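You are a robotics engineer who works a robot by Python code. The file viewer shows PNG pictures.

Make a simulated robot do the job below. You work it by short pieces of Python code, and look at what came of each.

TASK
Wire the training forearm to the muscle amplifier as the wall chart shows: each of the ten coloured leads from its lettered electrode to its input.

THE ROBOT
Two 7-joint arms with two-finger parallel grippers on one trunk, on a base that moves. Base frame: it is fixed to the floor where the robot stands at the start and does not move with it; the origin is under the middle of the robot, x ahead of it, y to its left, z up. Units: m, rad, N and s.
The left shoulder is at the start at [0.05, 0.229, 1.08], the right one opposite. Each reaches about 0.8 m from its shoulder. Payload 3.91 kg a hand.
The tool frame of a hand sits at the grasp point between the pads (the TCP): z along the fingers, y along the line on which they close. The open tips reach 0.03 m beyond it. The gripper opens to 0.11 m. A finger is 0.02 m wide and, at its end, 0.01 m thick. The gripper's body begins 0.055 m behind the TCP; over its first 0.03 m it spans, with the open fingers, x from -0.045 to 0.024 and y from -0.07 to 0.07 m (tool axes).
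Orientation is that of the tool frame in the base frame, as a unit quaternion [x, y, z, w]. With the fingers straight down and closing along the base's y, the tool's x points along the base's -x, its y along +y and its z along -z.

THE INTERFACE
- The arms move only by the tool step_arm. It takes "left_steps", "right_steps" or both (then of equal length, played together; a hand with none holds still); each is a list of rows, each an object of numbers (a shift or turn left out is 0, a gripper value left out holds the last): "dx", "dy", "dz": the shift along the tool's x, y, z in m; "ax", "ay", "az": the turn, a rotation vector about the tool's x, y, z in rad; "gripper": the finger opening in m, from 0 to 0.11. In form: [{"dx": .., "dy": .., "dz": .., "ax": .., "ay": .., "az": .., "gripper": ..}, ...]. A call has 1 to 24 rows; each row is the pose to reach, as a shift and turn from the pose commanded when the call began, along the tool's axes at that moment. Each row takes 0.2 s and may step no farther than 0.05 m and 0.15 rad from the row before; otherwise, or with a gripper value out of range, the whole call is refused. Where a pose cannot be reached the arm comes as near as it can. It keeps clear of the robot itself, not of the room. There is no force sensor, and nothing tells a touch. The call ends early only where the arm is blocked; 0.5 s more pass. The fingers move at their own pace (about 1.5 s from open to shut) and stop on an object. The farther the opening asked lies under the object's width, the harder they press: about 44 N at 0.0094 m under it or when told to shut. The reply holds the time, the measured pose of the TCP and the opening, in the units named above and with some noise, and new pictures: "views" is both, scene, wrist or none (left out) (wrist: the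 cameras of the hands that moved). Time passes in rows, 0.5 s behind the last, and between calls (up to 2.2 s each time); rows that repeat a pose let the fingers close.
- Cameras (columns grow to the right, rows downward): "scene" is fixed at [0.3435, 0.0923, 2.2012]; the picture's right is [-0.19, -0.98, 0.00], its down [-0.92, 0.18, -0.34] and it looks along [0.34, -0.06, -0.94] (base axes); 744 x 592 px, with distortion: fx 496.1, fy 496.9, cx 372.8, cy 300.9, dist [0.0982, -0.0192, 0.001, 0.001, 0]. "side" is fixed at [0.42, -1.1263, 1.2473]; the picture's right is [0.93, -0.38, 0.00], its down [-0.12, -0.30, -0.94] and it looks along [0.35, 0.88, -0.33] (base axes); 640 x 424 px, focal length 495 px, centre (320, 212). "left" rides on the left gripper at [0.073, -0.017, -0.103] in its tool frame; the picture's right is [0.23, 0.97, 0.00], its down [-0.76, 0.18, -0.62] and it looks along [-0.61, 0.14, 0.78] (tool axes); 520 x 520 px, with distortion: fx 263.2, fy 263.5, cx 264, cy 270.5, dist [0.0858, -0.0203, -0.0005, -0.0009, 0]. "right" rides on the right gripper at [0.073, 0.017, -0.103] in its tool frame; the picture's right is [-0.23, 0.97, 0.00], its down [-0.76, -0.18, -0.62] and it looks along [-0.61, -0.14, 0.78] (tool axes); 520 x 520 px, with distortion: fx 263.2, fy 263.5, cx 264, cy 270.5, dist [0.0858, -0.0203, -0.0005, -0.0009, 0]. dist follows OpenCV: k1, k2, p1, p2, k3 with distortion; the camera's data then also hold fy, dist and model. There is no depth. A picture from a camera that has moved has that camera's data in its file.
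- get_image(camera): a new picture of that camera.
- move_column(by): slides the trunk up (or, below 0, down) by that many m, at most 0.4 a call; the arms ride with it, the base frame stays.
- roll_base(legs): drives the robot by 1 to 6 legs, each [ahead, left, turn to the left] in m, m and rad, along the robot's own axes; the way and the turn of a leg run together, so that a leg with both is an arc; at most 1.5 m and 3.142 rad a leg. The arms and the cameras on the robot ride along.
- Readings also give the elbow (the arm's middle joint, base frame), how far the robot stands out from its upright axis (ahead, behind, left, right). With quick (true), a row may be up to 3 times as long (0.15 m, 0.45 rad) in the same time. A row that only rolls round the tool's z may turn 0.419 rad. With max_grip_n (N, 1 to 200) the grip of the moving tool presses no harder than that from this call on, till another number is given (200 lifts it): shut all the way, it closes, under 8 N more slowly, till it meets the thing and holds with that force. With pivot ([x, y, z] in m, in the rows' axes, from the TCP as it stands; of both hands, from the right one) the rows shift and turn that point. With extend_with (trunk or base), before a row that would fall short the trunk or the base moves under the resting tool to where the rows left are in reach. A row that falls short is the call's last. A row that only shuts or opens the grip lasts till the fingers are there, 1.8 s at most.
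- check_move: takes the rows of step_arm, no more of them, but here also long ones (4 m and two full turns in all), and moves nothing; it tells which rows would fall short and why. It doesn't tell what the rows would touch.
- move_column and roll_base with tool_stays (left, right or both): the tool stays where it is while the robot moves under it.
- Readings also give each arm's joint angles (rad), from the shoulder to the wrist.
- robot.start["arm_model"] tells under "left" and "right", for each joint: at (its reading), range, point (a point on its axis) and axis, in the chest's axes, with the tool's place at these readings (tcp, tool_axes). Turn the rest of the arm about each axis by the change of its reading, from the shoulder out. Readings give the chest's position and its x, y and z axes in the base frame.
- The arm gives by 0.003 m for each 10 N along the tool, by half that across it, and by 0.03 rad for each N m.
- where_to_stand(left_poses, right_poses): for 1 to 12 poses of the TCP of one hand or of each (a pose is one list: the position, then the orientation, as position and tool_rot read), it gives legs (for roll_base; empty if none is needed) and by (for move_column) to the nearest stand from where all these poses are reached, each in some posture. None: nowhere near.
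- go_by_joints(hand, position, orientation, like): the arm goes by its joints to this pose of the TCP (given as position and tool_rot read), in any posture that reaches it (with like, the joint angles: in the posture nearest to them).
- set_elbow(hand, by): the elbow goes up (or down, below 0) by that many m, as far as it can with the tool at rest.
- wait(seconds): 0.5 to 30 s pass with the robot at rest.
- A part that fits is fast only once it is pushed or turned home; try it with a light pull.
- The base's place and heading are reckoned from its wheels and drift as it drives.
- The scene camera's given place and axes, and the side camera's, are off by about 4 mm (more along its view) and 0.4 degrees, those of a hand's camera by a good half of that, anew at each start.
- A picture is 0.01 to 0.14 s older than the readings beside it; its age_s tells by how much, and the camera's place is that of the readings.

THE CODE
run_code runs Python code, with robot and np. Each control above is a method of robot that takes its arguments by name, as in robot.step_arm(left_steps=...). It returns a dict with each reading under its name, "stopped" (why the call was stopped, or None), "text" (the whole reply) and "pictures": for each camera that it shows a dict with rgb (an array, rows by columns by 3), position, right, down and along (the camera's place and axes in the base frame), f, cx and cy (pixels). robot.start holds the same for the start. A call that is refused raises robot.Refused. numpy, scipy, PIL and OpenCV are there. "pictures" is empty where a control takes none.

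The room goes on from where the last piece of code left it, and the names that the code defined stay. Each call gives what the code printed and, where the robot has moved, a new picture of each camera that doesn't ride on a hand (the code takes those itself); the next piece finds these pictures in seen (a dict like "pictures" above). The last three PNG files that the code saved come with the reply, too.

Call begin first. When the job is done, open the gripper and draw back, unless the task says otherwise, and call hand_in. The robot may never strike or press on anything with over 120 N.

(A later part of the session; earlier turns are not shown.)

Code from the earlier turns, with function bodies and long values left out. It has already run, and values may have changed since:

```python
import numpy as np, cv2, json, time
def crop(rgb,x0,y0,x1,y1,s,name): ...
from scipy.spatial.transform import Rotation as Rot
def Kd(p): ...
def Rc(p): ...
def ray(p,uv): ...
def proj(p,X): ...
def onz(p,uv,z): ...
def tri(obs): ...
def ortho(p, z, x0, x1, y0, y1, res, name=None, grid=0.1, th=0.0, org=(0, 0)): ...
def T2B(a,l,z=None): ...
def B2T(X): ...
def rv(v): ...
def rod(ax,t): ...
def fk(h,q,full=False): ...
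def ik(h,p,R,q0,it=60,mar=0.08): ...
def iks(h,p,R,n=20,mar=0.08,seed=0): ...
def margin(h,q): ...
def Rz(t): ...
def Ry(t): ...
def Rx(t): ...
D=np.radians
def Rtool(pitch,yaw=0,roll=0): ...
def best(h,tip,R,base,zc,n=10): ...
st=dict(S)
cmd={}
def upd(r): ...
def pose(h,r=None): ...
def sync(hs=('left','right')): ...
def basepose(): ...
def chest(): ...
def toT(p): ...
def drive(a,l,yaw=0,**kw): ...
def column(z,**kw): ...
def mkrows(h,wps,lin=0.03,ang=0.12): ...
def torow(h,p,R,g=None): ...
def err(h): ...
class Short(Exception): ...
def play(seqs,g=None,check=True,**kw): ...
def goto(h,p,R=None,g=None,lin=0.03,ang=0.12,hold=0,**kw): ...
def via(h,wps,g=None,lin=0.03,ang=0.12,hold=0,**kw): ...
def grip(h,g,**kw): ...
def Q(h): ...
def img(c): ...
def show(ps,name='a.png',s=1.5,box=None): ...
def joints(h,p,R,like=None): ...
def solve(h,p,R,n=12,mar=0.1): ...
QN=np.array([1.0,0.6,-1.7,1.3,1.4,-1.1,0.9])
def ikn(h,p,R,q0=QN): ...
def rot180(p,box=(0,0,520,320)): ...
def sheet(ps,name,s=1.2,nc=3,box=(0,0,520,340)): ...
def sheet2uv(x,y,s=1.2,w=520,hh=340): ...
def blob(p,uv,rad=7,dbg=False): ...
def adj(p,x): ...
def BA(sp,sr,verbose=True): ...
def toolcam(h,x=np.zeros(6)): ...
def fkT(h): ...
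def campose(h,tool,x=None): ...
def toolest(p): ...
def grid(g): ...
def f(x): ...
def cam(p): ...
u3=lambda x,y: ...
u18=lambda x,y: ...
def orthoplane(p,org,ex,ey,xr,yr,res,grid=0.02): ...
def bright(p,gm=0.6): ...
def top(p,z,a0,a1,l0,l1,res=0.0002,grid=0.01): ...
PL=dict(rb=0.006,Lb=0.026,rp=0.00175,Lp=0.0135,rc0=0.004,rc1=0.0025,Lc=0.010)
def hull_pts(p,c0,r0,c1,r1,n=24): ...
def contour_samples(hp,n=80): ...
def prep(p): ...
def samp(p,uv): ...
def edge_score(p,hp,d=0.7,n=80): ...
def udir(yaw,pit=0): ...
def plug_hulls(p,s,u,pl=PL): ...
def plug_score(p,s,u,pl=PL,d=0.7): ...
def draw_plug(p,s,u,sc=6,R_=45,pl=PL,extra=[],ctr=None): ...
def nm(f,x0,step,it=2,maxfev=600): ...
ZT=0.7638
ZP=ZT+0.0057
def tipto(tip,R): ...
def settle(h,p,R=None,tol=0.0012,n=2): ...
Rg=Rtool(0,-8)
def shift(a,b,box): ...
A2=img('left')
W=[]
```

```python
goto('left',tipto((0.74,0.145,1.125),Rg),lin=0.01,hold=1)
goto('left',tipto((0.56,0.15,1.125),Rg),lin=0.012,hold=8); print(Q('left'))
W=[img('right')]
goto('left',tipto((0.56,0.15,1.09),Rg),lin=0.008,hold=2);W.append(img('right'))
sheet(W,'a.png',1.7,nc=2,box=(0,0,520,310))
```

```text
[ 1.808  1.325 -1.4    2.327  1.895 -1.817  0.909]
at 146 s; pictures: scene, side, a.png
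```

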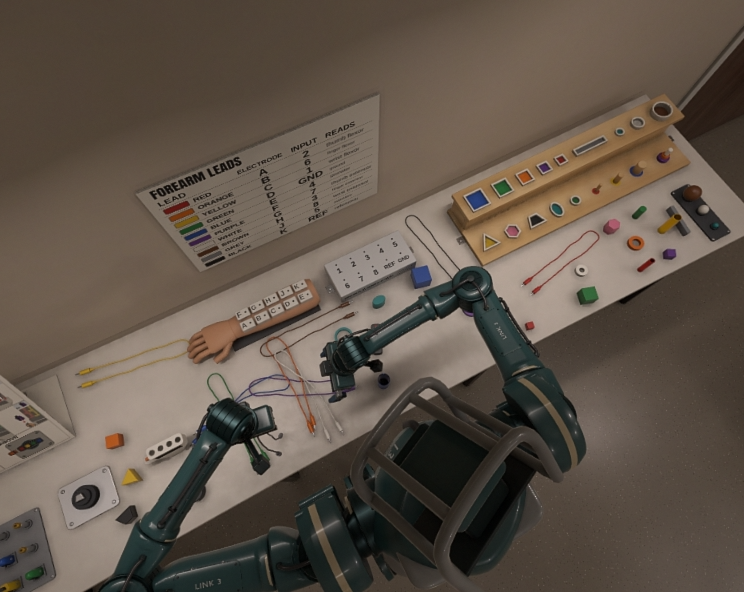

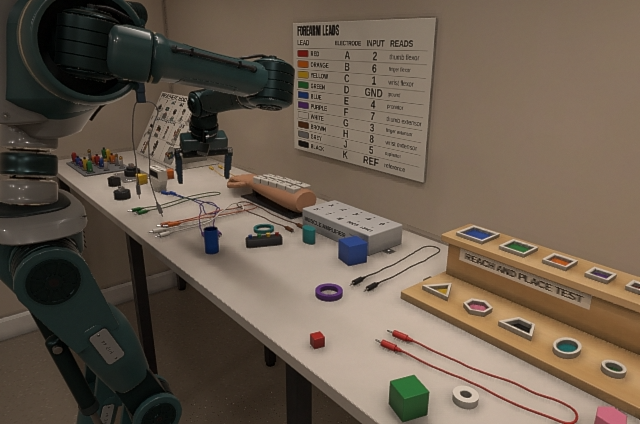

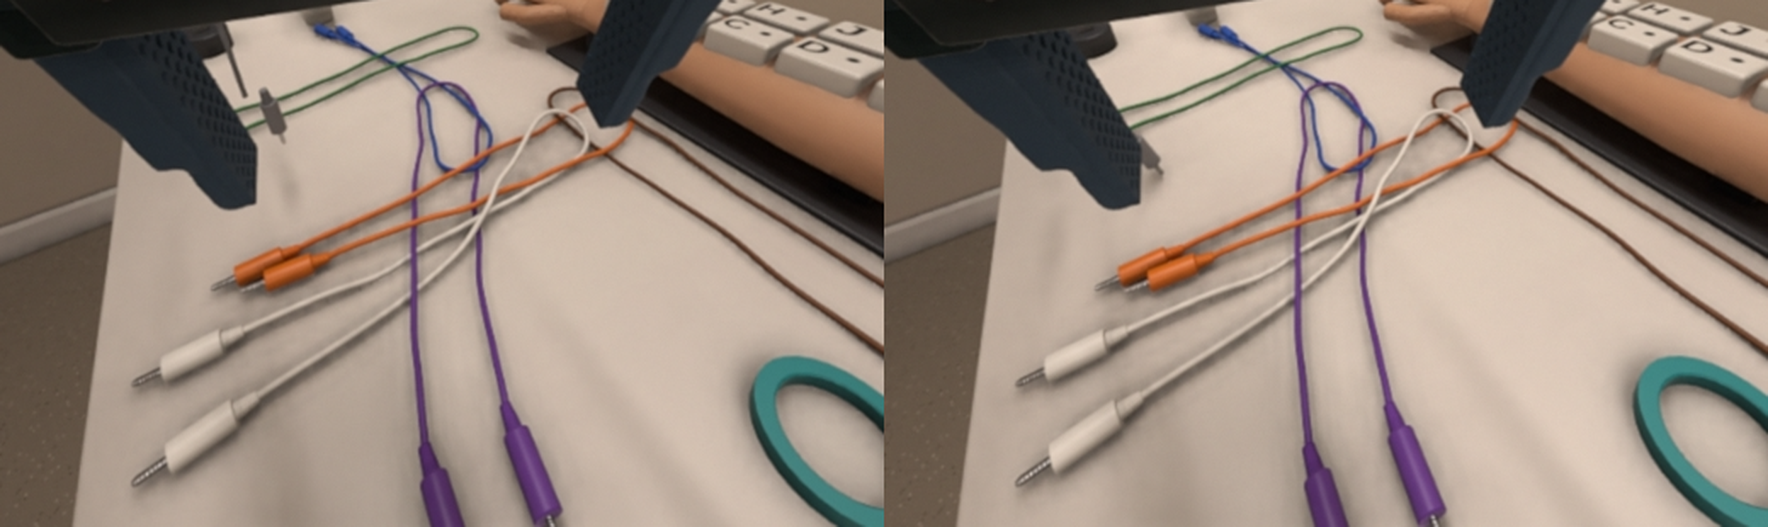

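```python
goto('left',tipto((0.57,0.15,1.11),Rg),lin=0.008)
Rg2=Rtool(0,-70)
goto('left',tipto((0.57,0.15,1.11),Rg2),Rg2,ang=0.06,hold=8)
goto('right',(0.58,-0.08,0.93),Rtool(25,80),hold=6)
W=[img('right')]
via('left',[(tipto((0.57,0.15,1.085),Rg2),Rg2),(tipto((0.60,0.15,1.065),Rg2),Rg2),(tipto((0.66,0.15,1.02),Rg2),Rg2)],lin=0.01,hold=1);W.append(img('right'))
via('left',[(tipto((0.73,0.15,0.94),Rg2),Rg2)],lin=0.012,hold=1);W.append(img('right'))
sheet(W,'a.png',1.7,nc=2,box=(0,0,520,310))
```

```text
at 163 s; pictures: scene, side, a.png
```

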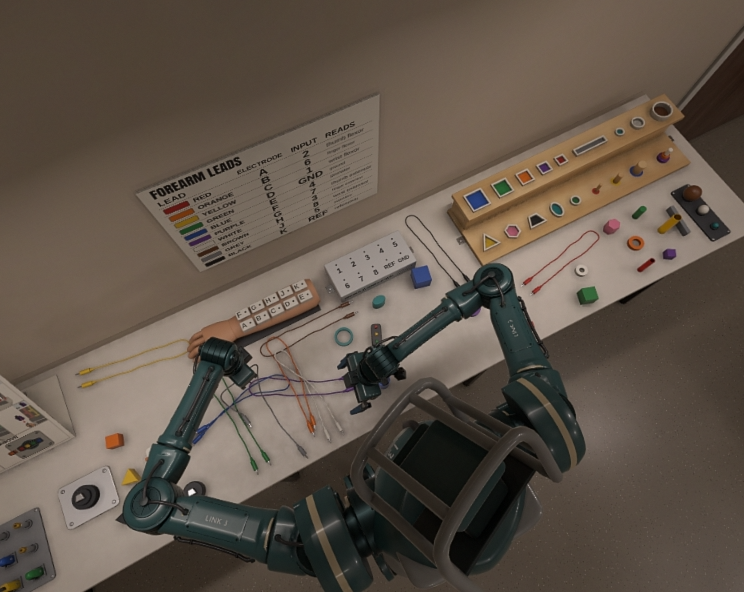

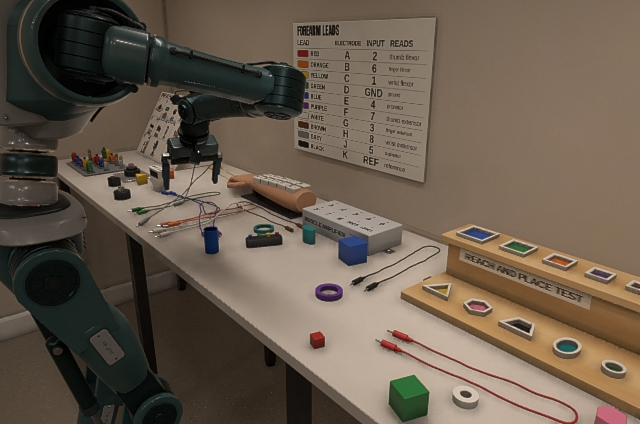

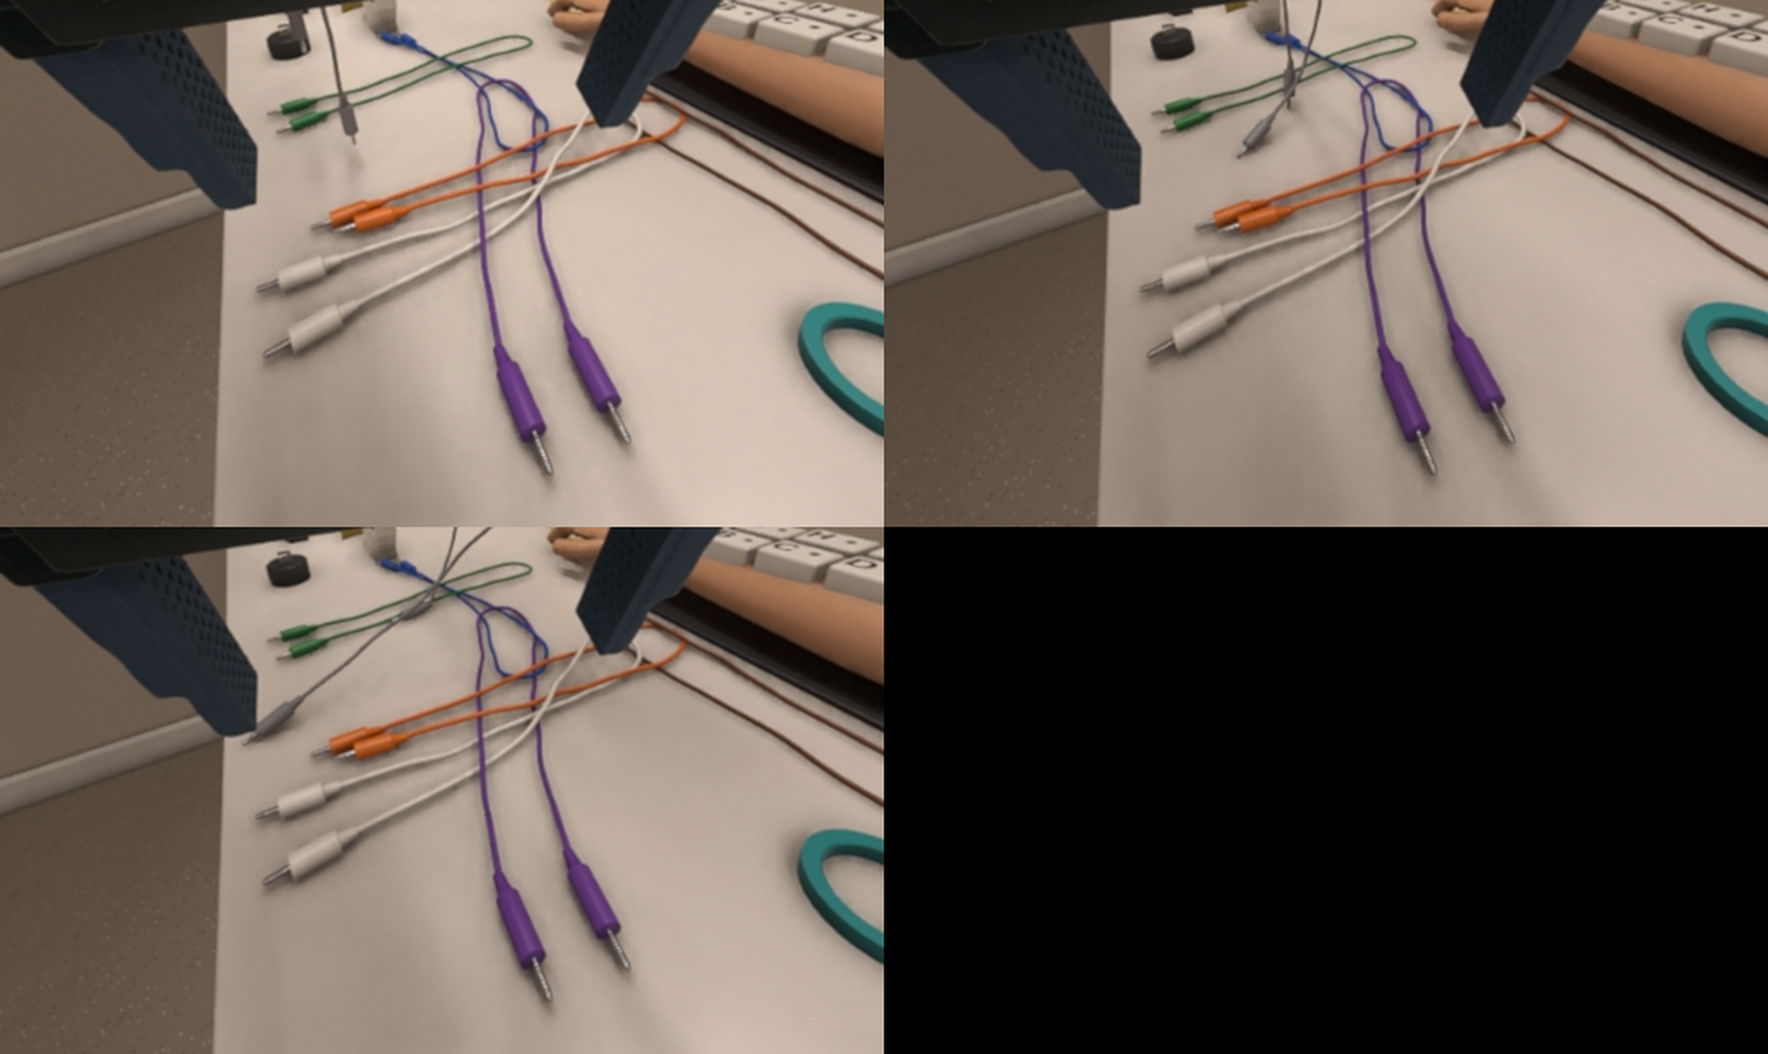

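```python
via('left',[(tipto((0.80,0.125,0.86),Rg2),Rg2),(tipto((0.83,0.125,0.80),Rg2),Rg2),(tipto((0.83,0.125,0.775),Rg2),Rg2)],lin=0.012,hold=1)
grip('left',0.02)
goto('left',tipto((0.82,0.125,0.88),Rg2),lin=0.02)
goto('right',(0.62,-0.2,1.0),Rtool(0,20))
goto('left',(0.62,0.15,0.93),Rtool(-15,-10),g=0.11,hold=1)
V1=cam(img('left'))
show([top(V1,ZP,0.45,0.88,-0.12,0.45,res=0.0004,grid=0.05)],'a.png',1)
```

```text
at 175 s; pictures: scene, side, a.png
```

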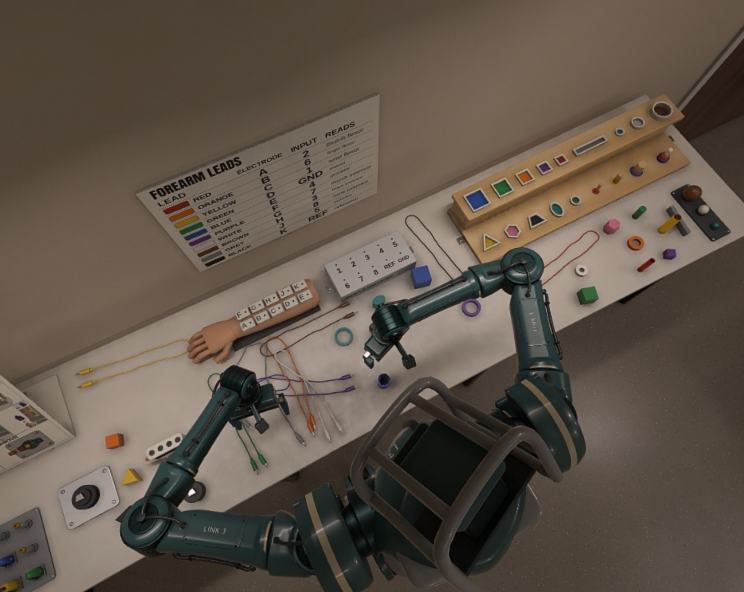

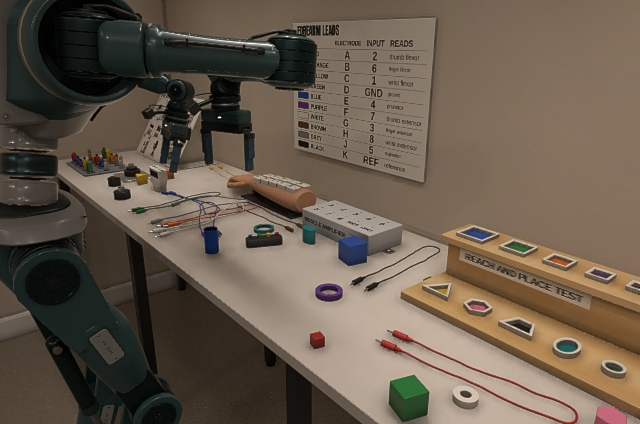

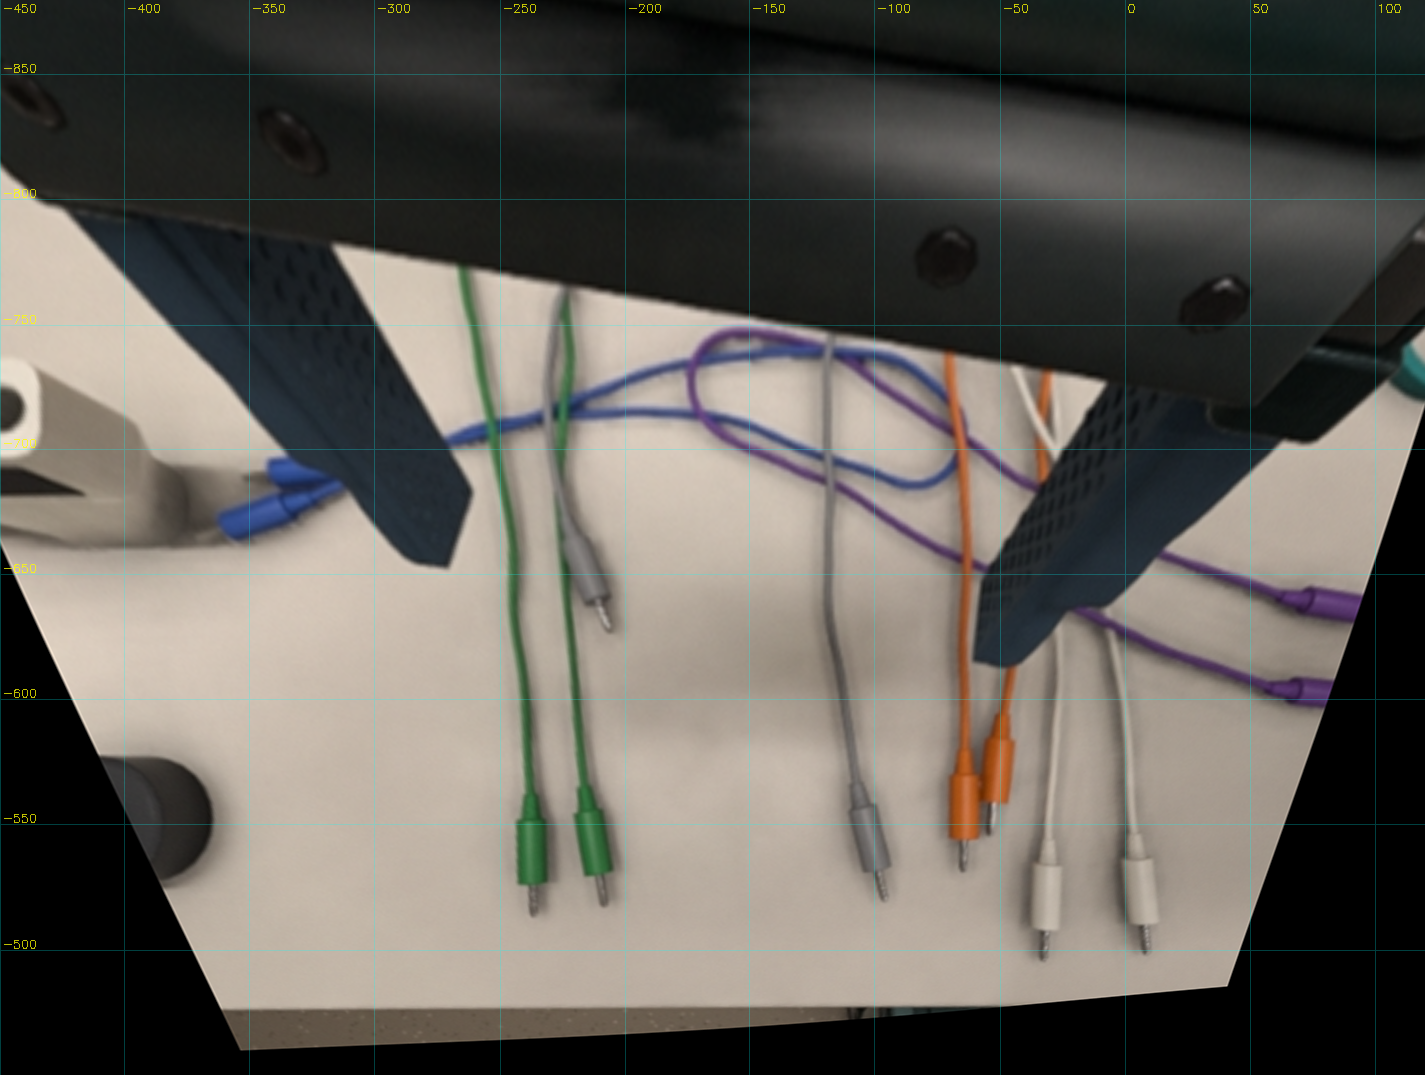

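```python
THP=50; ZTIP=0.027; BACK=0.016
def pickpose(s,yaw,up=0.0,th=None,back=None):
    "s: shoulder (a,l), yaw: pin direction (rad); lower finger corner is `up` above the table"
    th=THP if th is None else th; back=BACK if back is None else back
    R=Rtool(-th,np.degrees(yaw)-180); u=udir(yaw)
    c=np.array([s[0],s[1],ZT+up])-back*u
    return c-R@np.array([-0.01,0,ZTIP]),R
def fit_table(ps,s,yaw,z=None,wide=0.004,free=False):
    z=ZP if z is None else z
    f=lambda x,d:-sum(plug_score(p,np.r_[x[:2],z],udir(x[2]),PL,d) for p in ps)
    c=[np.array([s[0]+i,s[1]+j,yaw+k]) for i in np.arange(-wide,wide+1e-6,0.002) for j in np.arange(-wide,wide+1e-6,0.002) for k in(-0.15,0,0.15)]
    c.sort(key=lambda x:f(x,2)); res=[]
    for x in c[:3]:
        x,_=nm(lambda x:f(x,2),x,[.001,.001,.05],it=1); res.append(nm(lambda x:f(x,0.7),x,[.0005,.0005,.03],it=1))
    x,fv=min(res,key=lambda r:r[1])
    return np.r_[x[:2],z],x[2],-fv/len(ps)
def both(pl=None,pr=None,gl=None,gr=None,lin=0.03,ang=0.12,hold=0,**kw):
    sl=mkrows('left',[pl or cmd['left']],lin,ang); sr=mkrows('right',[pr or cmd['right']],lin,ang); n=max(len(sl),len(sr))
    out={}
    for h,t in(('left',pl or cmd['left']),('right',pr or cmd['right'])):
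        p0,Ra=cmd[h]; w=Rot.from_matrix(Ra.T@t[1]).as_rotvec(); out[h]=[(p0+(np.array(t[0])-p0)*k/n,Ra@rv(w*k/n)) for k in range(1,n+1)]; out[h]+=out[h][-1:]*hold
    return play(out,{'left':gl,'right':gr},**kw)
both(((0.65,0.15,1.0),Rtool(-15,0)),((0.65,-0.36,1.0),Rtool(-15,0)))
drive(0.25,0.12); print(basepose())
goto('left',(0.66,0.22,0.86),Rtool(-20,0),g=0.06,hold=1); V1=cam(img('left'))
show([top(V1,ZP,0.58,0.72,0.12,0.3,res=0.0002,grid=0.01)],'a.png',1)
```

```text
STOPPED: stopped in leg 1: the robot was blocked (the scanner: something stands in the base's way); the commanded pose is now the measured one
[ 0.2553  0.0691 -0.0037]
at 186 s; pictures: scene, side, a.png
```

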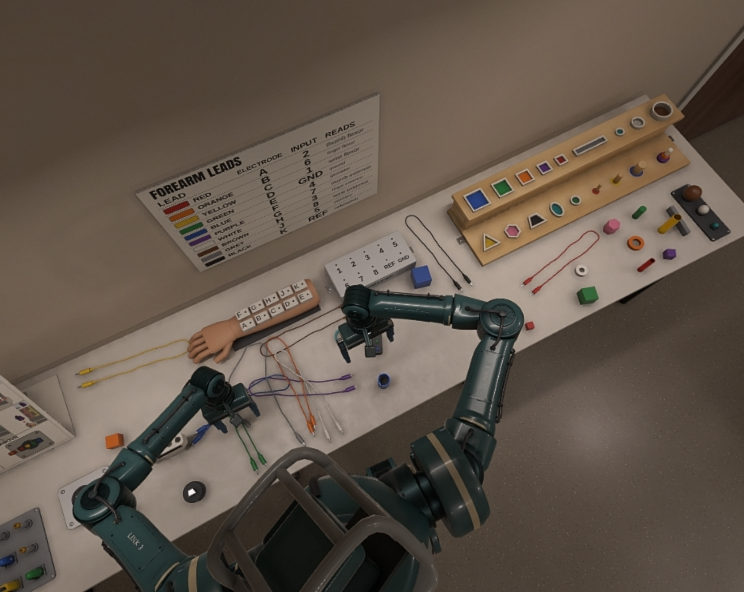

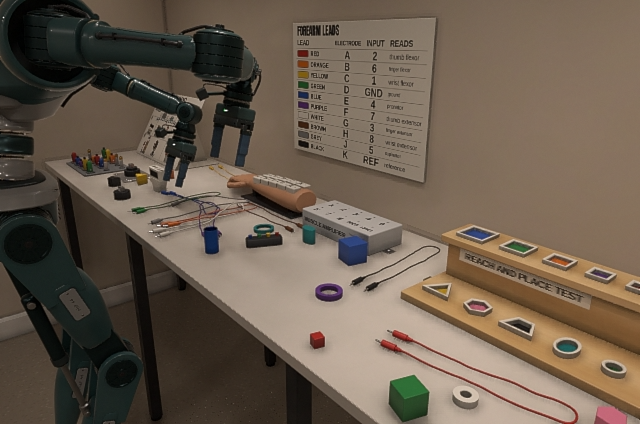

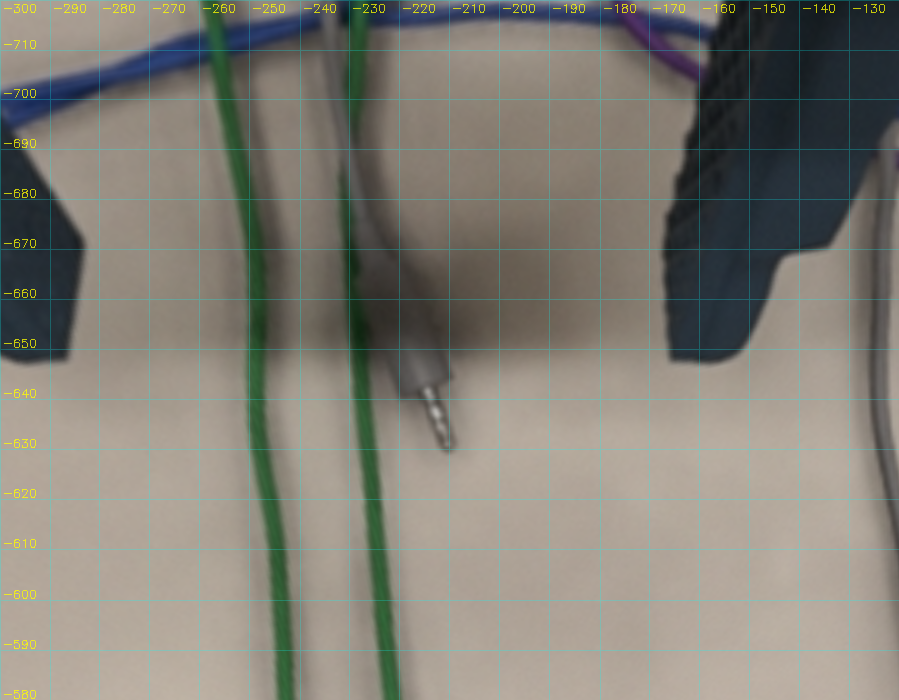

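```python
s=np.array([0.642,0.2148]); yw=D(202)
goto('left',*pickpose(s,yw,0.03,th=10,back=0.022),g=0.024,hold=1)
goto('left',*pickpose(s,yw,0.0035,th=10,back=0.022),lin=0.008,hold=1); A1=img('left')
grip('left',0.0,max_grip_n=20); print(st['left_width'])
goto('left',*pickpose(s,yw,0.03,th=10,back=0.022),lin=0.01)
s2=np.array([0.575,0.165]); yw2=D(185)
goto('left',*pickpose(s2,yw2,0.03,th=10,back=0.022),lin=0.015); A2=img('left')
goto('left',*pickpose(s2,yw2,0.003,th=10,back=0.022),lin=0.008,hold=1)
grip('left',0.024)
goto('left',*pickpose(s2,yw2,0.04,th=10,back=0.022),lin=0.02)
goto('left',*pickpose(s2,yw2,0.035),hold=1); V1=cam(img('left')); print(Q('left'),st['chest position'])
show([rot180(A1),rot180(A2),rot180(V1)],'a.png',1.2)
show([top(V1,ZP,0.50,0.64,0.05,0.25,res=0.0002,grid=0.01)],'b.png',1)
```

```text
0.0106
[ 1.019  0.283 -1.653  1.021  1.88  -1.693  0.806] [0.2215, 0.1401, 1.2463]
at 199 s; pictures: scene, side, a.png, b.png
```

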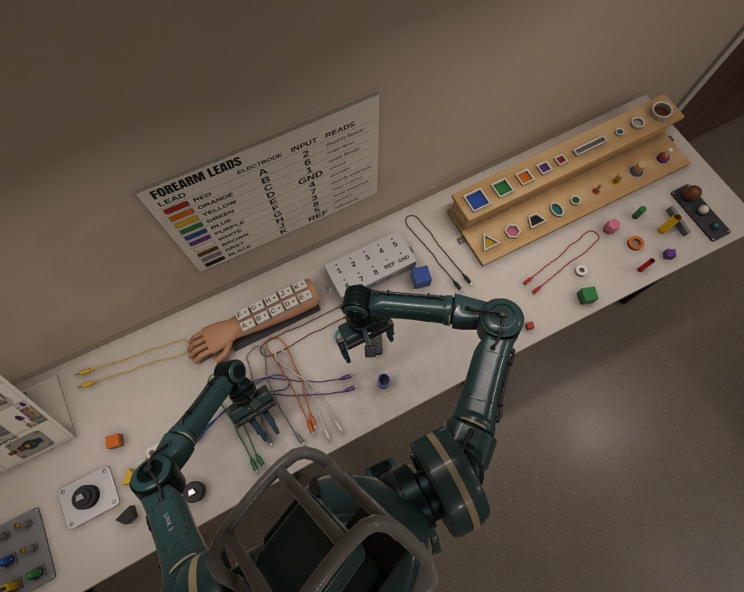

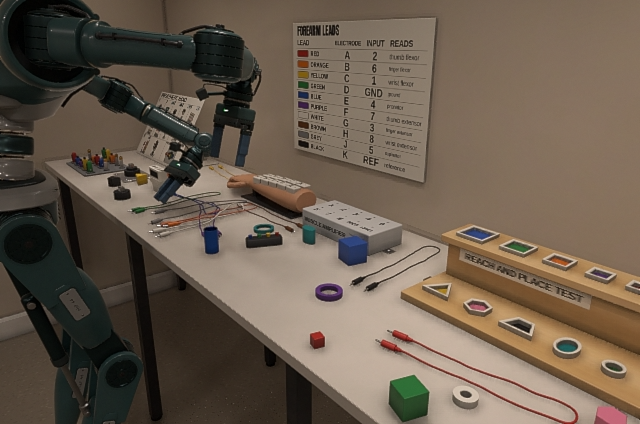

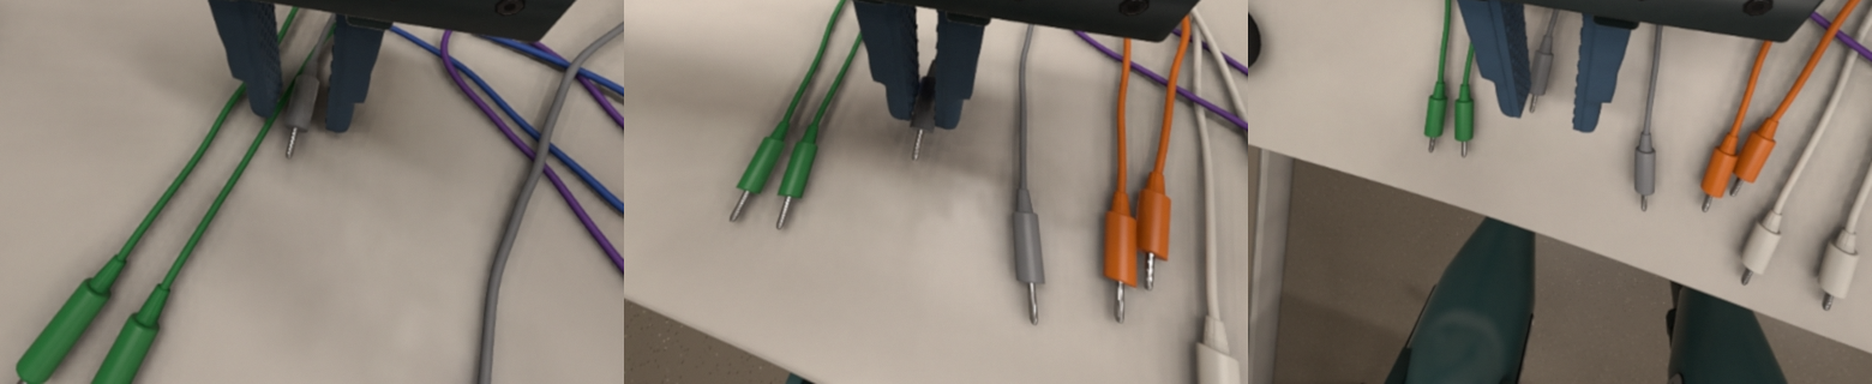

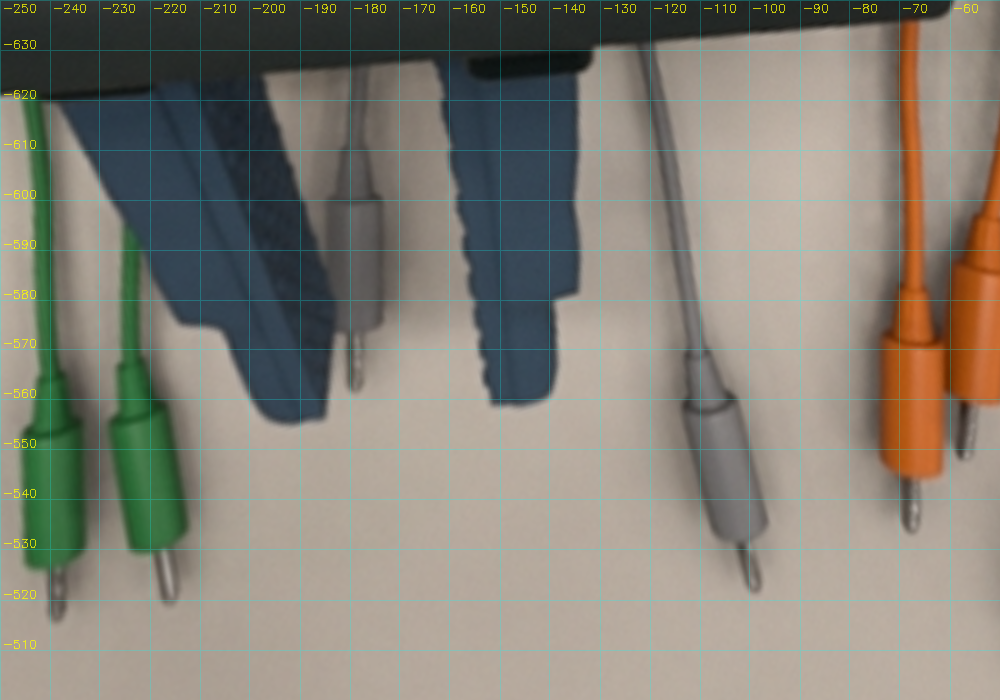

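```python
def terr(h,p=None):
    p=p or img(h); return toolest(p)[0]-cmd[h][0],p
def pick(h,s,yw,g=0.024,th=None,back=None,force=45,low=-0.0005,name='a.png',pre=True,minscore=7):
    if pre: goto(h,*pickpose(s,yw,0.035,th,back),g=g,hold=1)
    v=cam(img(h)); s1,y1,sc=fit_table([v],s,yw); ims=[draw_plug(v,s1,udir(y1),4)]; print('fit1',s1,np.degrees(y1),sc)
    goto(h,*pickpose(s1,y1,0.016,th,back),g=g,lin=0.01,hold=1)
    v=cam(img(h)); s2,y2,sc=fit_table([v],s1,y1,wide=0.002); ims.append(draw_plug(v,s2,udir(y2),4)); 
    e=v['tool'][0]-cmd[h][0]; print('fit2',s2,np.degrees(y2),sc,'e',e)
    if np.linalg.norm(s2-s1)>0.003 or abs(y2-y1)>0.1 or sc<minscore: show(ims,name,1); raise Short('fit unsure')
    s2[:2]-=e[:2]*0.7
    goto(h,*pickpose(s2,y2,0.003,th,back),lin=0.005,hold=1); e0=pose(h)[0]-cmd[h][0]
    es=[]
    for up in np.arange(0.001,-0.0041,-0.001):
        goto(h,*pickpose(s2,y2,up,th,back),lin=0.005,check=False); e=pose(h)[0]-cmd[h][0]; es.append(round(e[2]*1000,1))
        if e[2]-min(e0[2],0.0005)>0.0014 and len(es)>1 and es[-1]-es[-2]>0.6: break
    print('contact',e0[2]*1000,up,es)
    goto(h,*pickpose(s2,y2,up+0.001,th,back),lin=0.005,check=False)
    v=cam(img(h)); ims.append(draw_plug(v,s2,udir(y2),4))
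    grip(h,0.0,max_grip_n=force); w=st[h+'_width']
    pp,RR=pickpose(s2,y2,up+0.0015,th,back)
    INH[h]=(RR.T@(s2-pp),RR.T@udir(y2))
    goto(h,*pickpose(s2,y2,0.035,th,back),lin=0.01,hold=1)
    v=cam(img(h)); pt,Rt=v['tool']; ims.append(draw_plug(v,pt+Rt@INH[h][0],Rt@INH[h][1],4)); show(ims,name,1.2)
    print('width',w,st[h+'_width'],'in hand',INH[h]); return v
INH={}
v=pick('left',(0.574,0.179),D(180))
show([rot180(v)],'b.png',2.5)
```

```text
fit1 [0.5757 0.175  0.7695] 183.51001818731916 4.738094806671143
fit2 [0.5752 0.1788 0.7695] 173.8995018536078 3.6119887828826904 e [-0.0008 -0.0008 -0.0001]
Traceback (most recent call last):
  File "code35", line 27, in <module>
    v=pick('left',(0.574,0.179),D(180))
  File "code35", line 10, in pick
    if np.linalg.norm(s2-s1)>0.003 or abs(y2-y1)>0.1 or sc<minscore: show(ims,name,1); raise Short('fit unsure')
                                                                                       ^^^^^^^^^^^^^^^^^^^^^^^^^
Short: fit unsure
at 200 s; pictures: scene, side, a.png
```

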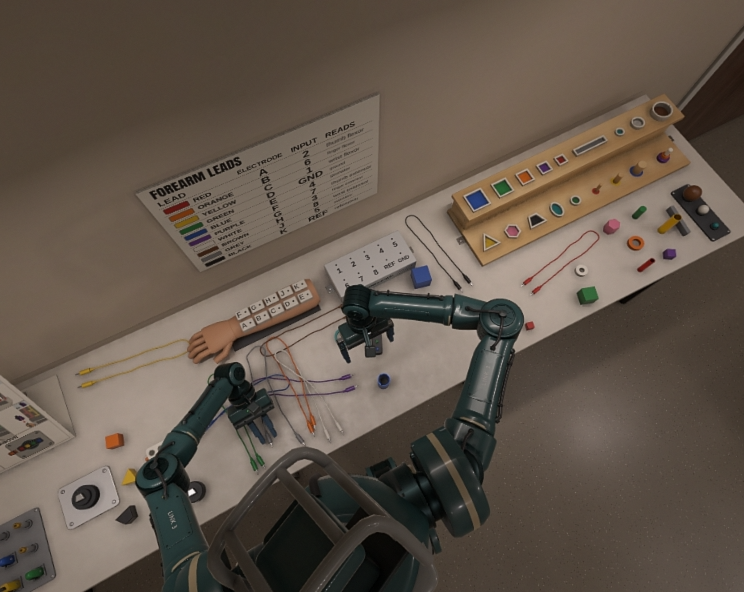

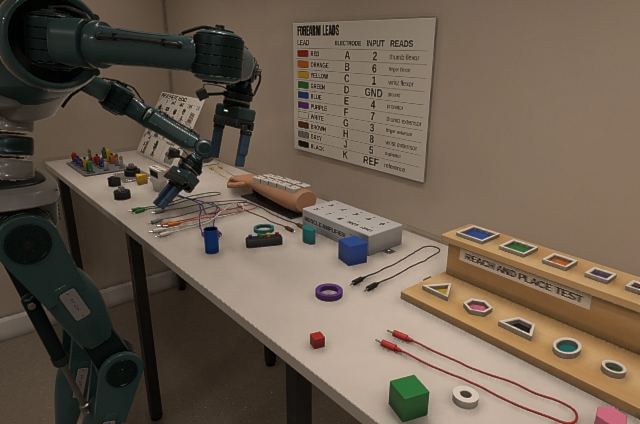

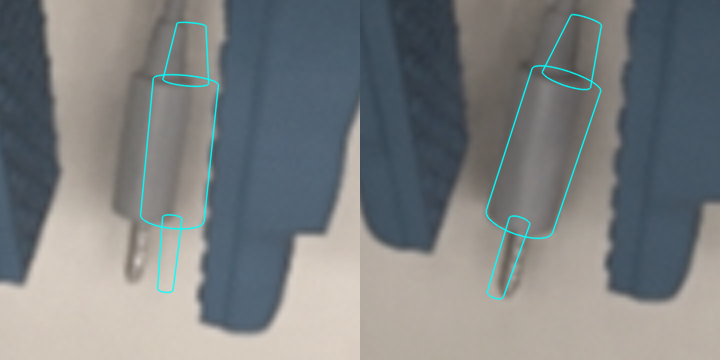

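```python
def feat(p):
    if 'ft' not in p:
        a=cv2.GaussianBlur(p['rgb'].astype(np.float32),(0,0),0.6)+12; lg=np.log(a)
        p['ft']=np.dstack([lg.mean(2),cv2.GaussianBlur(lg[...,0]-lg[...,2],(0,0),0.5),cv2.GaussianBlur(lg[...,1]-(lg[...,0]+lg[...,2])/2,(0,0),0.5)])
    return p['ft']
def samp1(im,uv): return cv2.remap(im,uv[:,0].astype(np.float32)[None],uv[:,1].astype(np.float32)[None],cv2.INTER_CUBIC,borderMode=cv2.BORDER_REPLICATE)[0]
def fillmask(hp,shape,er=0):
    m=np.zeros(shape[:2],np.uint8); cv2.fillConvexPoly(m,np.int32(hp*16),1,cv2.LINE_8,4)
    if er>0: m=cv2.erode(m,np.ones((2*er+1,2*er+1),np.uint8))
    if er<0: m=cv2.dilate(m,np.ones((1-2*er,1-2*er),np.uint8))
    return m>0
def plugness(p,s,u):
    "soft map from the colour inside the present guess"
    F=feat(p); hp=plug_hulls(p,s,u)[0]; fg=F[fillmask(hp,F.shape,3)]
    mu=np.median(fg,0); sg=np.array([0.30,0.035,0.035])+0.25*np.array([0,1,1])*np.hypot(mu[1]-0.13,mu[2])
    d=np.sqrt((((F-mu)/sg)**2).sum(2)); return np.clip(1-d/4,0,1).astype(np.float32)
def region_score(p,M,s,u,d,pin=0.5):
    hs=plug_hulls(p,s,u); pt,nr=contour_samples(hs[0],70)
    sgn=np.sign(((pt-pt.mean(0))*nr).sum(1))[:,None]; nr=nr*sgn
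    sc=np.clip(samp1(M,pt-d*nr)-samp1(M,pt+d*nr),-0.2,0.3).mean()/0.3
    # pin: any colour step at its sides
    t=np.linspace(0.003,PL['Lp']-0.002,6)[:,None]; c=s+u*t; e=np.cross(u,s-p['position']); e/=np.linalg.norm(e)
    q=proj(p,np.vstack([c+e*k for k in(-0.0027,-0.001,0.001,0.0027)])); v=samp(p,q).reshape(4,-1,3)
    g=np.minimum(np.linalg.norm(v[0]-v[1],axis=1),25).mean()+np.minimum(np.linalg.norm(v[3]-v[2],axis=1),25).mean()
    return sc+pin*g/50
def fit_table(ps,s,yaw,z=None,wide=0.002):
    z=ZP if z is None else z; x=np.array([s[0],s[1],yaw]); xi=x.copy()
    for it in range(2):
        Ms=[plugness(p,np.r_[x[:2],z],udir(x[2])) for p in ps]
        f=lambda x,d:-sum(region_score(p,M,np.r_[x[:2],z],udir(x[2]),d) for p,M in zip(ps,Ms))/len(ps)
        if it==0:
            c=[x+[i,j,k] for i in np.arange(-wide,wide+1e-6,0.002) for j in np.arange(-wide,wide+1e-6,0.002) for k in(-0.12,0,0.12)]
            x=min(c,key=lambda x:f(x,2.5))
        x,_=nm(lambda x:f(x,2),x,[.001,.001,.05],it=1); x,fv=nm(lambda x:f(x,1),x,[.0005,.0005,.03],it=1)
    return np.r_[x[:2],z],x[2],-fv
v=cam(img('left')); ims=[]
for p,s,y in[(v,(0.574,0.179),180),(V1,(0.574,0.179),180),(V1,(0.532,0.101),195),(V1,(0.529,0.218),190),(V1,(0.545,0.068),180),(V1,(0.508,0.036),180)]:
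    s1,y1,sc=fit_table([p],s,D(y)); print(s1,np.degrees(y1),sc); ims.append(draw_plug(p,s1,udir(y1),3))
show(ims,'a.png',1.1)
```

```text
[0.5752 0.178  0.7695] 180.54908248709282 0.8383293747901917
[0.574  0.179  0.7695] 182.98268058217133 0.8590033054351807
[0.5344 0.1026 0.7695] 194.6548899644831 0.8960892558097839
[0.5327 0.2188 0.7695] 188.72799397821447 1.375445008277893
[0.5476 0.0683 0.7695] 177.87527262168962 1.346557378768921
[0.5105 0.0349 0.7695] 178.57438493055017 0.8026645183563232
at 200 s; pictures: a.png
```

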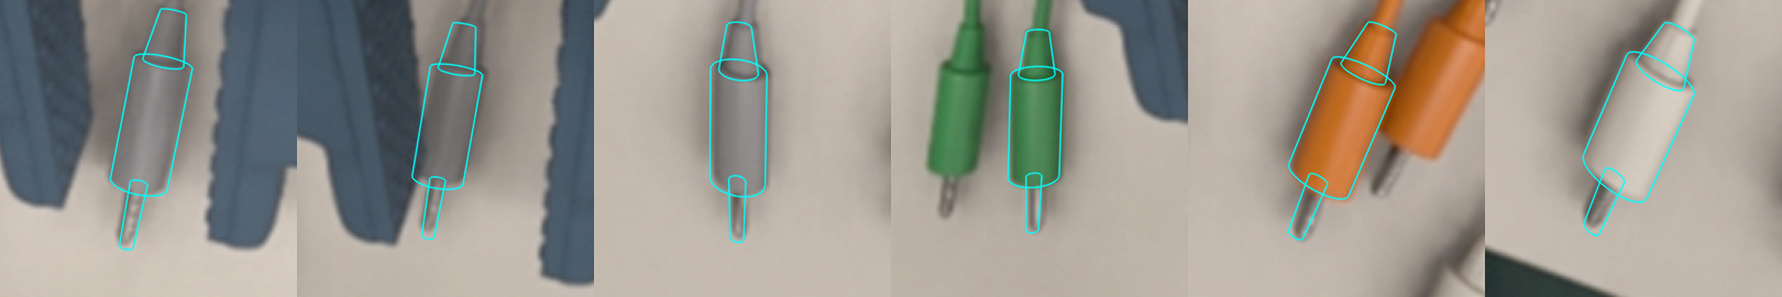

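```python
v=pick('left',(0.575,0.178),D(181),minscore=0.5)
show([rot180(v)],'b.png',2.5)
```

```text
fit1 [0.5742 0.1788 0.7695] 180.06083498326146 0.7772679328918457
fit2 [0.5761 0.179  0.7695] 180.52042979546295 0.8284506797790527 e [ 0.0009 -0.0007 -0.0003]
contact -0.41570989272643466 -0.001 [np.float64(-1.1), np.float64(-1.3), np.float64(1.2)]
width 0.0099 0.0099 in hand (array([0.0043, 0.    , 0.0359]), array([0.6428, 0.    , 0.766 ]))
at 207 s; pictures: scene, side, a.png, b.png
```

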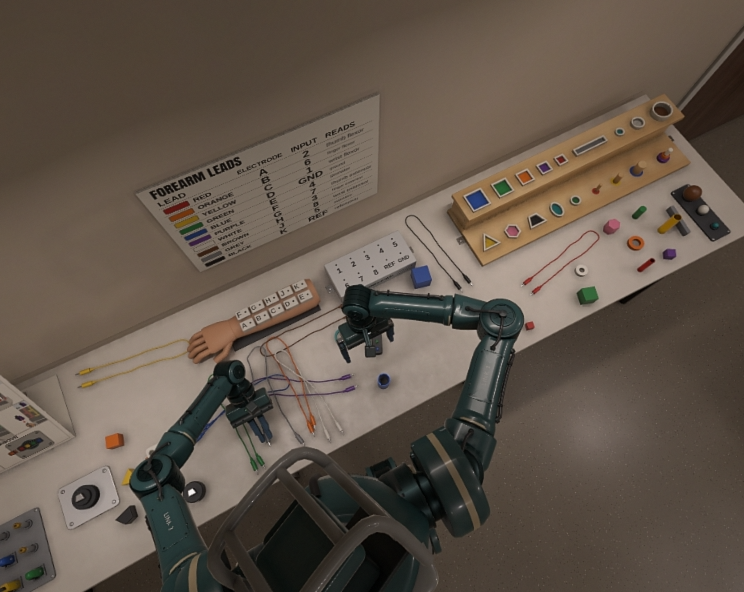

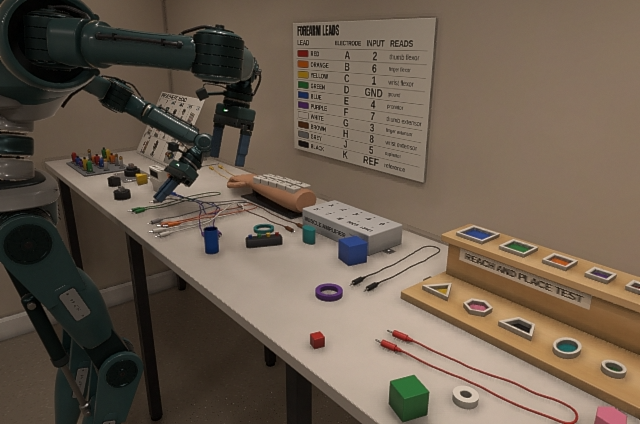

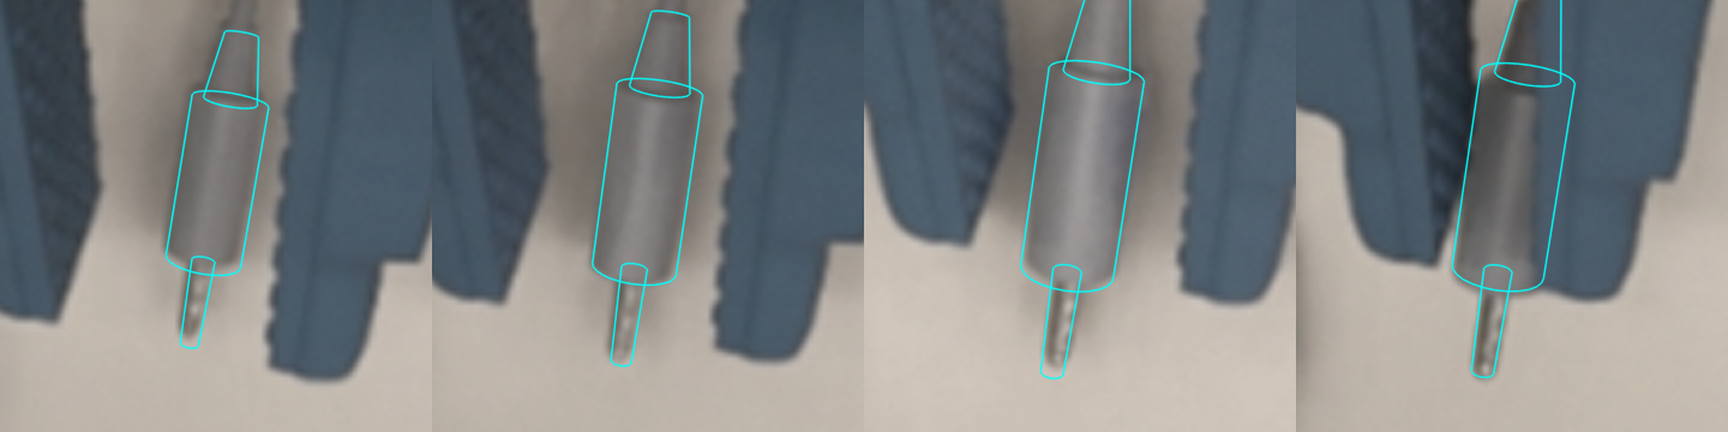

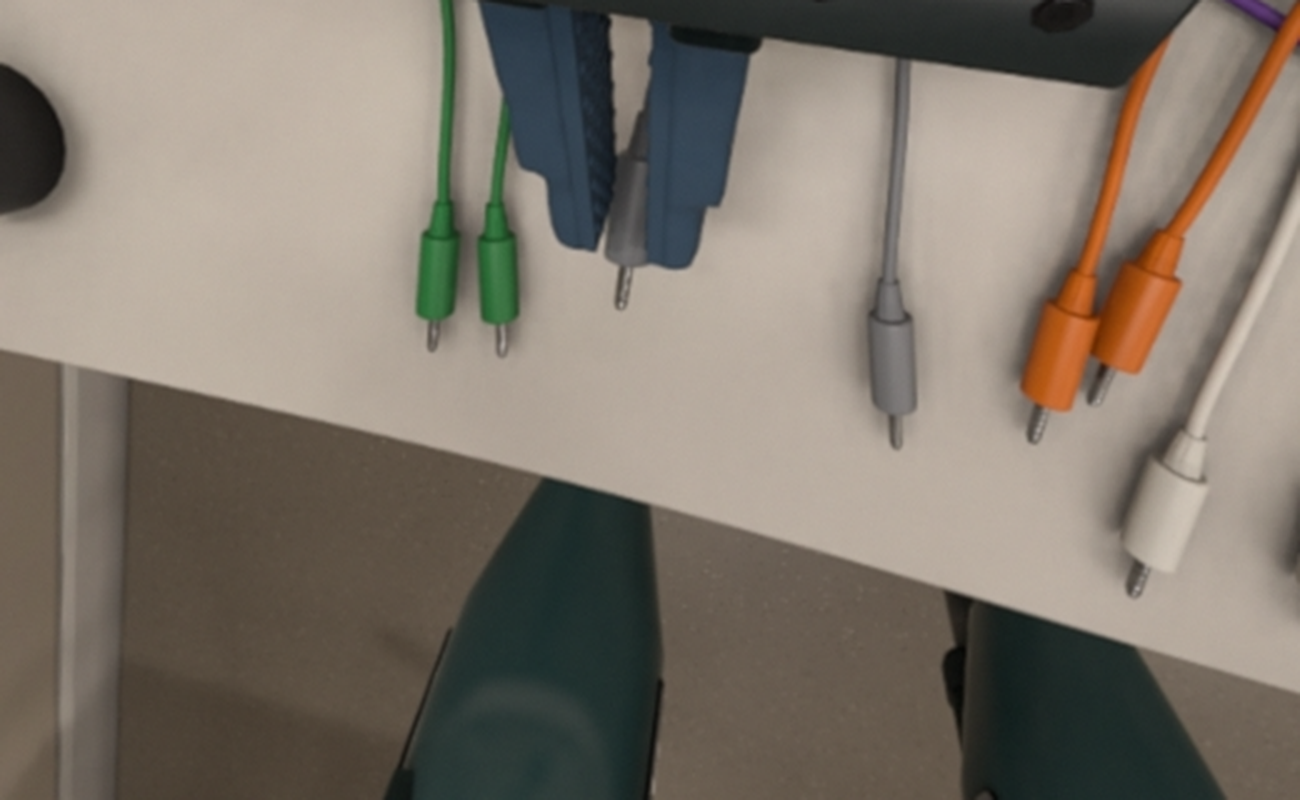

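```python
via('left',[((0.60,0.2,0.87),Rtool(-35,0)),((0.66,0.34,0.96),Rtool(10,0))],lin=0.02)
def reach(h,p,R,base=None,zc=None,n=8):
    if base is None: c,Rch=chest()
    else: c=np.array([base[0],base[1],zc]); Rch=Rz(D(base[2]) if len(base)>2 else 0)
    pl=Rch.T@(np.array(p)-c); Rl=Rch.T@R
    rs=np.random.RandomState(1); out=[]
    for k in range(n):
        q,ok=ik(h,pl,Rl,QN+(rs.randn(7)*0.5 if k else 0),mar=0.1)
        if ok: out.append(q)
    if not out: return None
    q=max(out,key=lambda q:min(margin(h,q),0.35)-0.05*np.linalg.norm(q-QN)); return np.round(q,2)
print(basepose(),st['chest position'])
for up in (0,0.035):
    print(reach('right',*pickpose((0.534,0.1026),D(194.6),up)))
    for zc in (1.2,1.16): print(zc,reach('right',*pickpose((0.534,0.1026),D(194.6),up),base=(0.255,0.07),zc=zc))
    for b in [(0.22,0.15,0),(0.22,0.2,0),(0.22,0.05,20),(0.22,0.0,30)]: print(b,reach('right',*pickpose((0.534,0.1026),D(194.6),up),base=b,zc=1.22))
```

```text
[ 0.2553  0.0691 -0.0057] [0.2228, 0.1406, 1.2479]
None
1.2 [ 1.01 -0.18 -1.72  0.77  1.8  -1.8   0.76]
1.16 [ 1.18 -0.14 -1.89  0.95  2.06 -1.72  0.83]
(0.22, 0.15, 0) [ 1.11 -0.05 -1.96  0.79  1.99 -1.71  0.58]
(0.22, 0.2, 0) [ 1.14  0.11 -1.98  0.95  1.98 -1.68  0.57]
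(0.22, 0.05, 20) [ 1.06  0.19 -1.79  0.97  1.99 -1.6   0.83]
(0.22, 0.0, 30) [ 0.95  0.29 -1.56  1.02  1.87 -1.62  0.94]
[ 0.96 -0.22 -1.67  0.68  1.71 -1.82  0.71]
1.2 [ 1.14 -0.14 -1.84  0.93  1.99 -1.75  0.83]
1.16 [ 1.25 -0.1  -1.86  1.06  2.1  -1.74  0.9 ]
(0.22, 0.15, 0) [ 1.18  0.02 -1.94  0.95  2.02 -1.73  0.67]
(0.22, 0.2, 0) [ 1.21  0.16 -1.96  1.09  2.01 -1.7   0.65]
(0.22, 0.05, 20) [ 1.12  0.25 -1.77  1.11  2.02 -1.62  0.91]
(0.22, 0.0, 30) [ 1.    0.35 -1.54  1.15  1.91 -1.64  1.02]
at 209 s; pictures: scene, side
```

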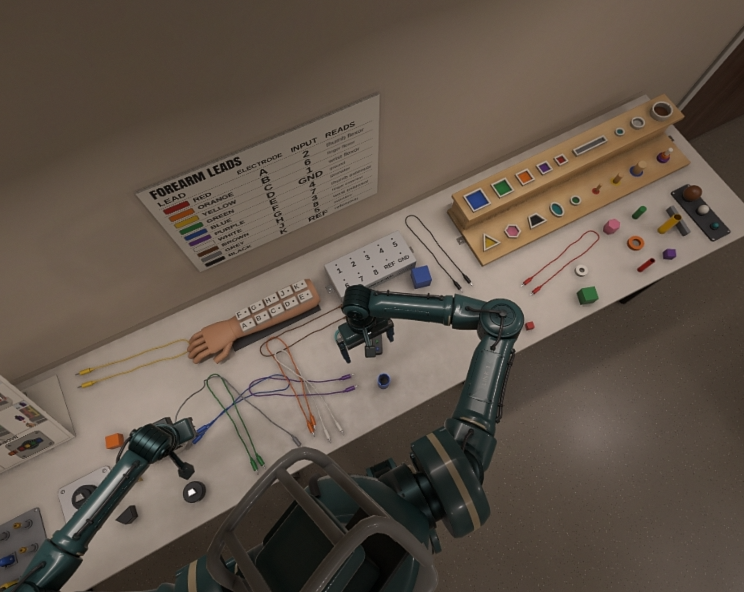

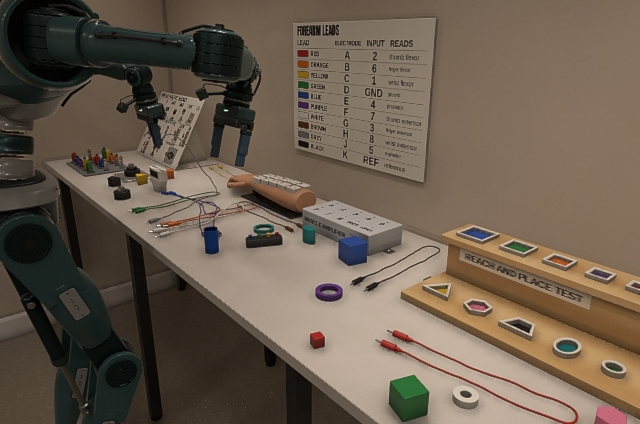

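```python
def drive(a,l,yaw=0,stay=None):
    b=basepose(); d=Rz(-b[2])[:2,:2]@(np.array([a,l])-b[:2]); legs=[]
    if np.linalg.norm(d)>0.01: legs.append([float(d[0]),float(d[1]),0.0])
    if abs(D(yaw)-b[2])>0.02: legs.append([0,0,float(D(yaw)-b[2])])
    if not legs: return
    kw={'tool_stays':stay} if stay else {}
    r=upd(robot.roll_base(legs=legs,**kw)); sync(); print('base',basepose(),st['chest position'][2]); return r
goto('right',(0.62,-0.15,1.0),Rtool(-15,0))
drive(0.21,0.02,30,stay='left'); print(pose('left')[0],pose('right')[0],st['left_width'])
goto('right',(0.58,0.11,0.87),Rtool(-25,25),g=0.08,hold=1); V1=cam(img('right'))
show([top(V1,ZP,0.48,0.66,0.0,0.25,res=0.00025,grid=0.01)],'a.png',1)
```

```text
base [0.2075 0.0226 0.5243] 1.2454
[0.6606 0.3363 0.9602] [0.6362 0.0138 1.0009] 0.0099
at 219 s; pictures: scene, side, a.png
```

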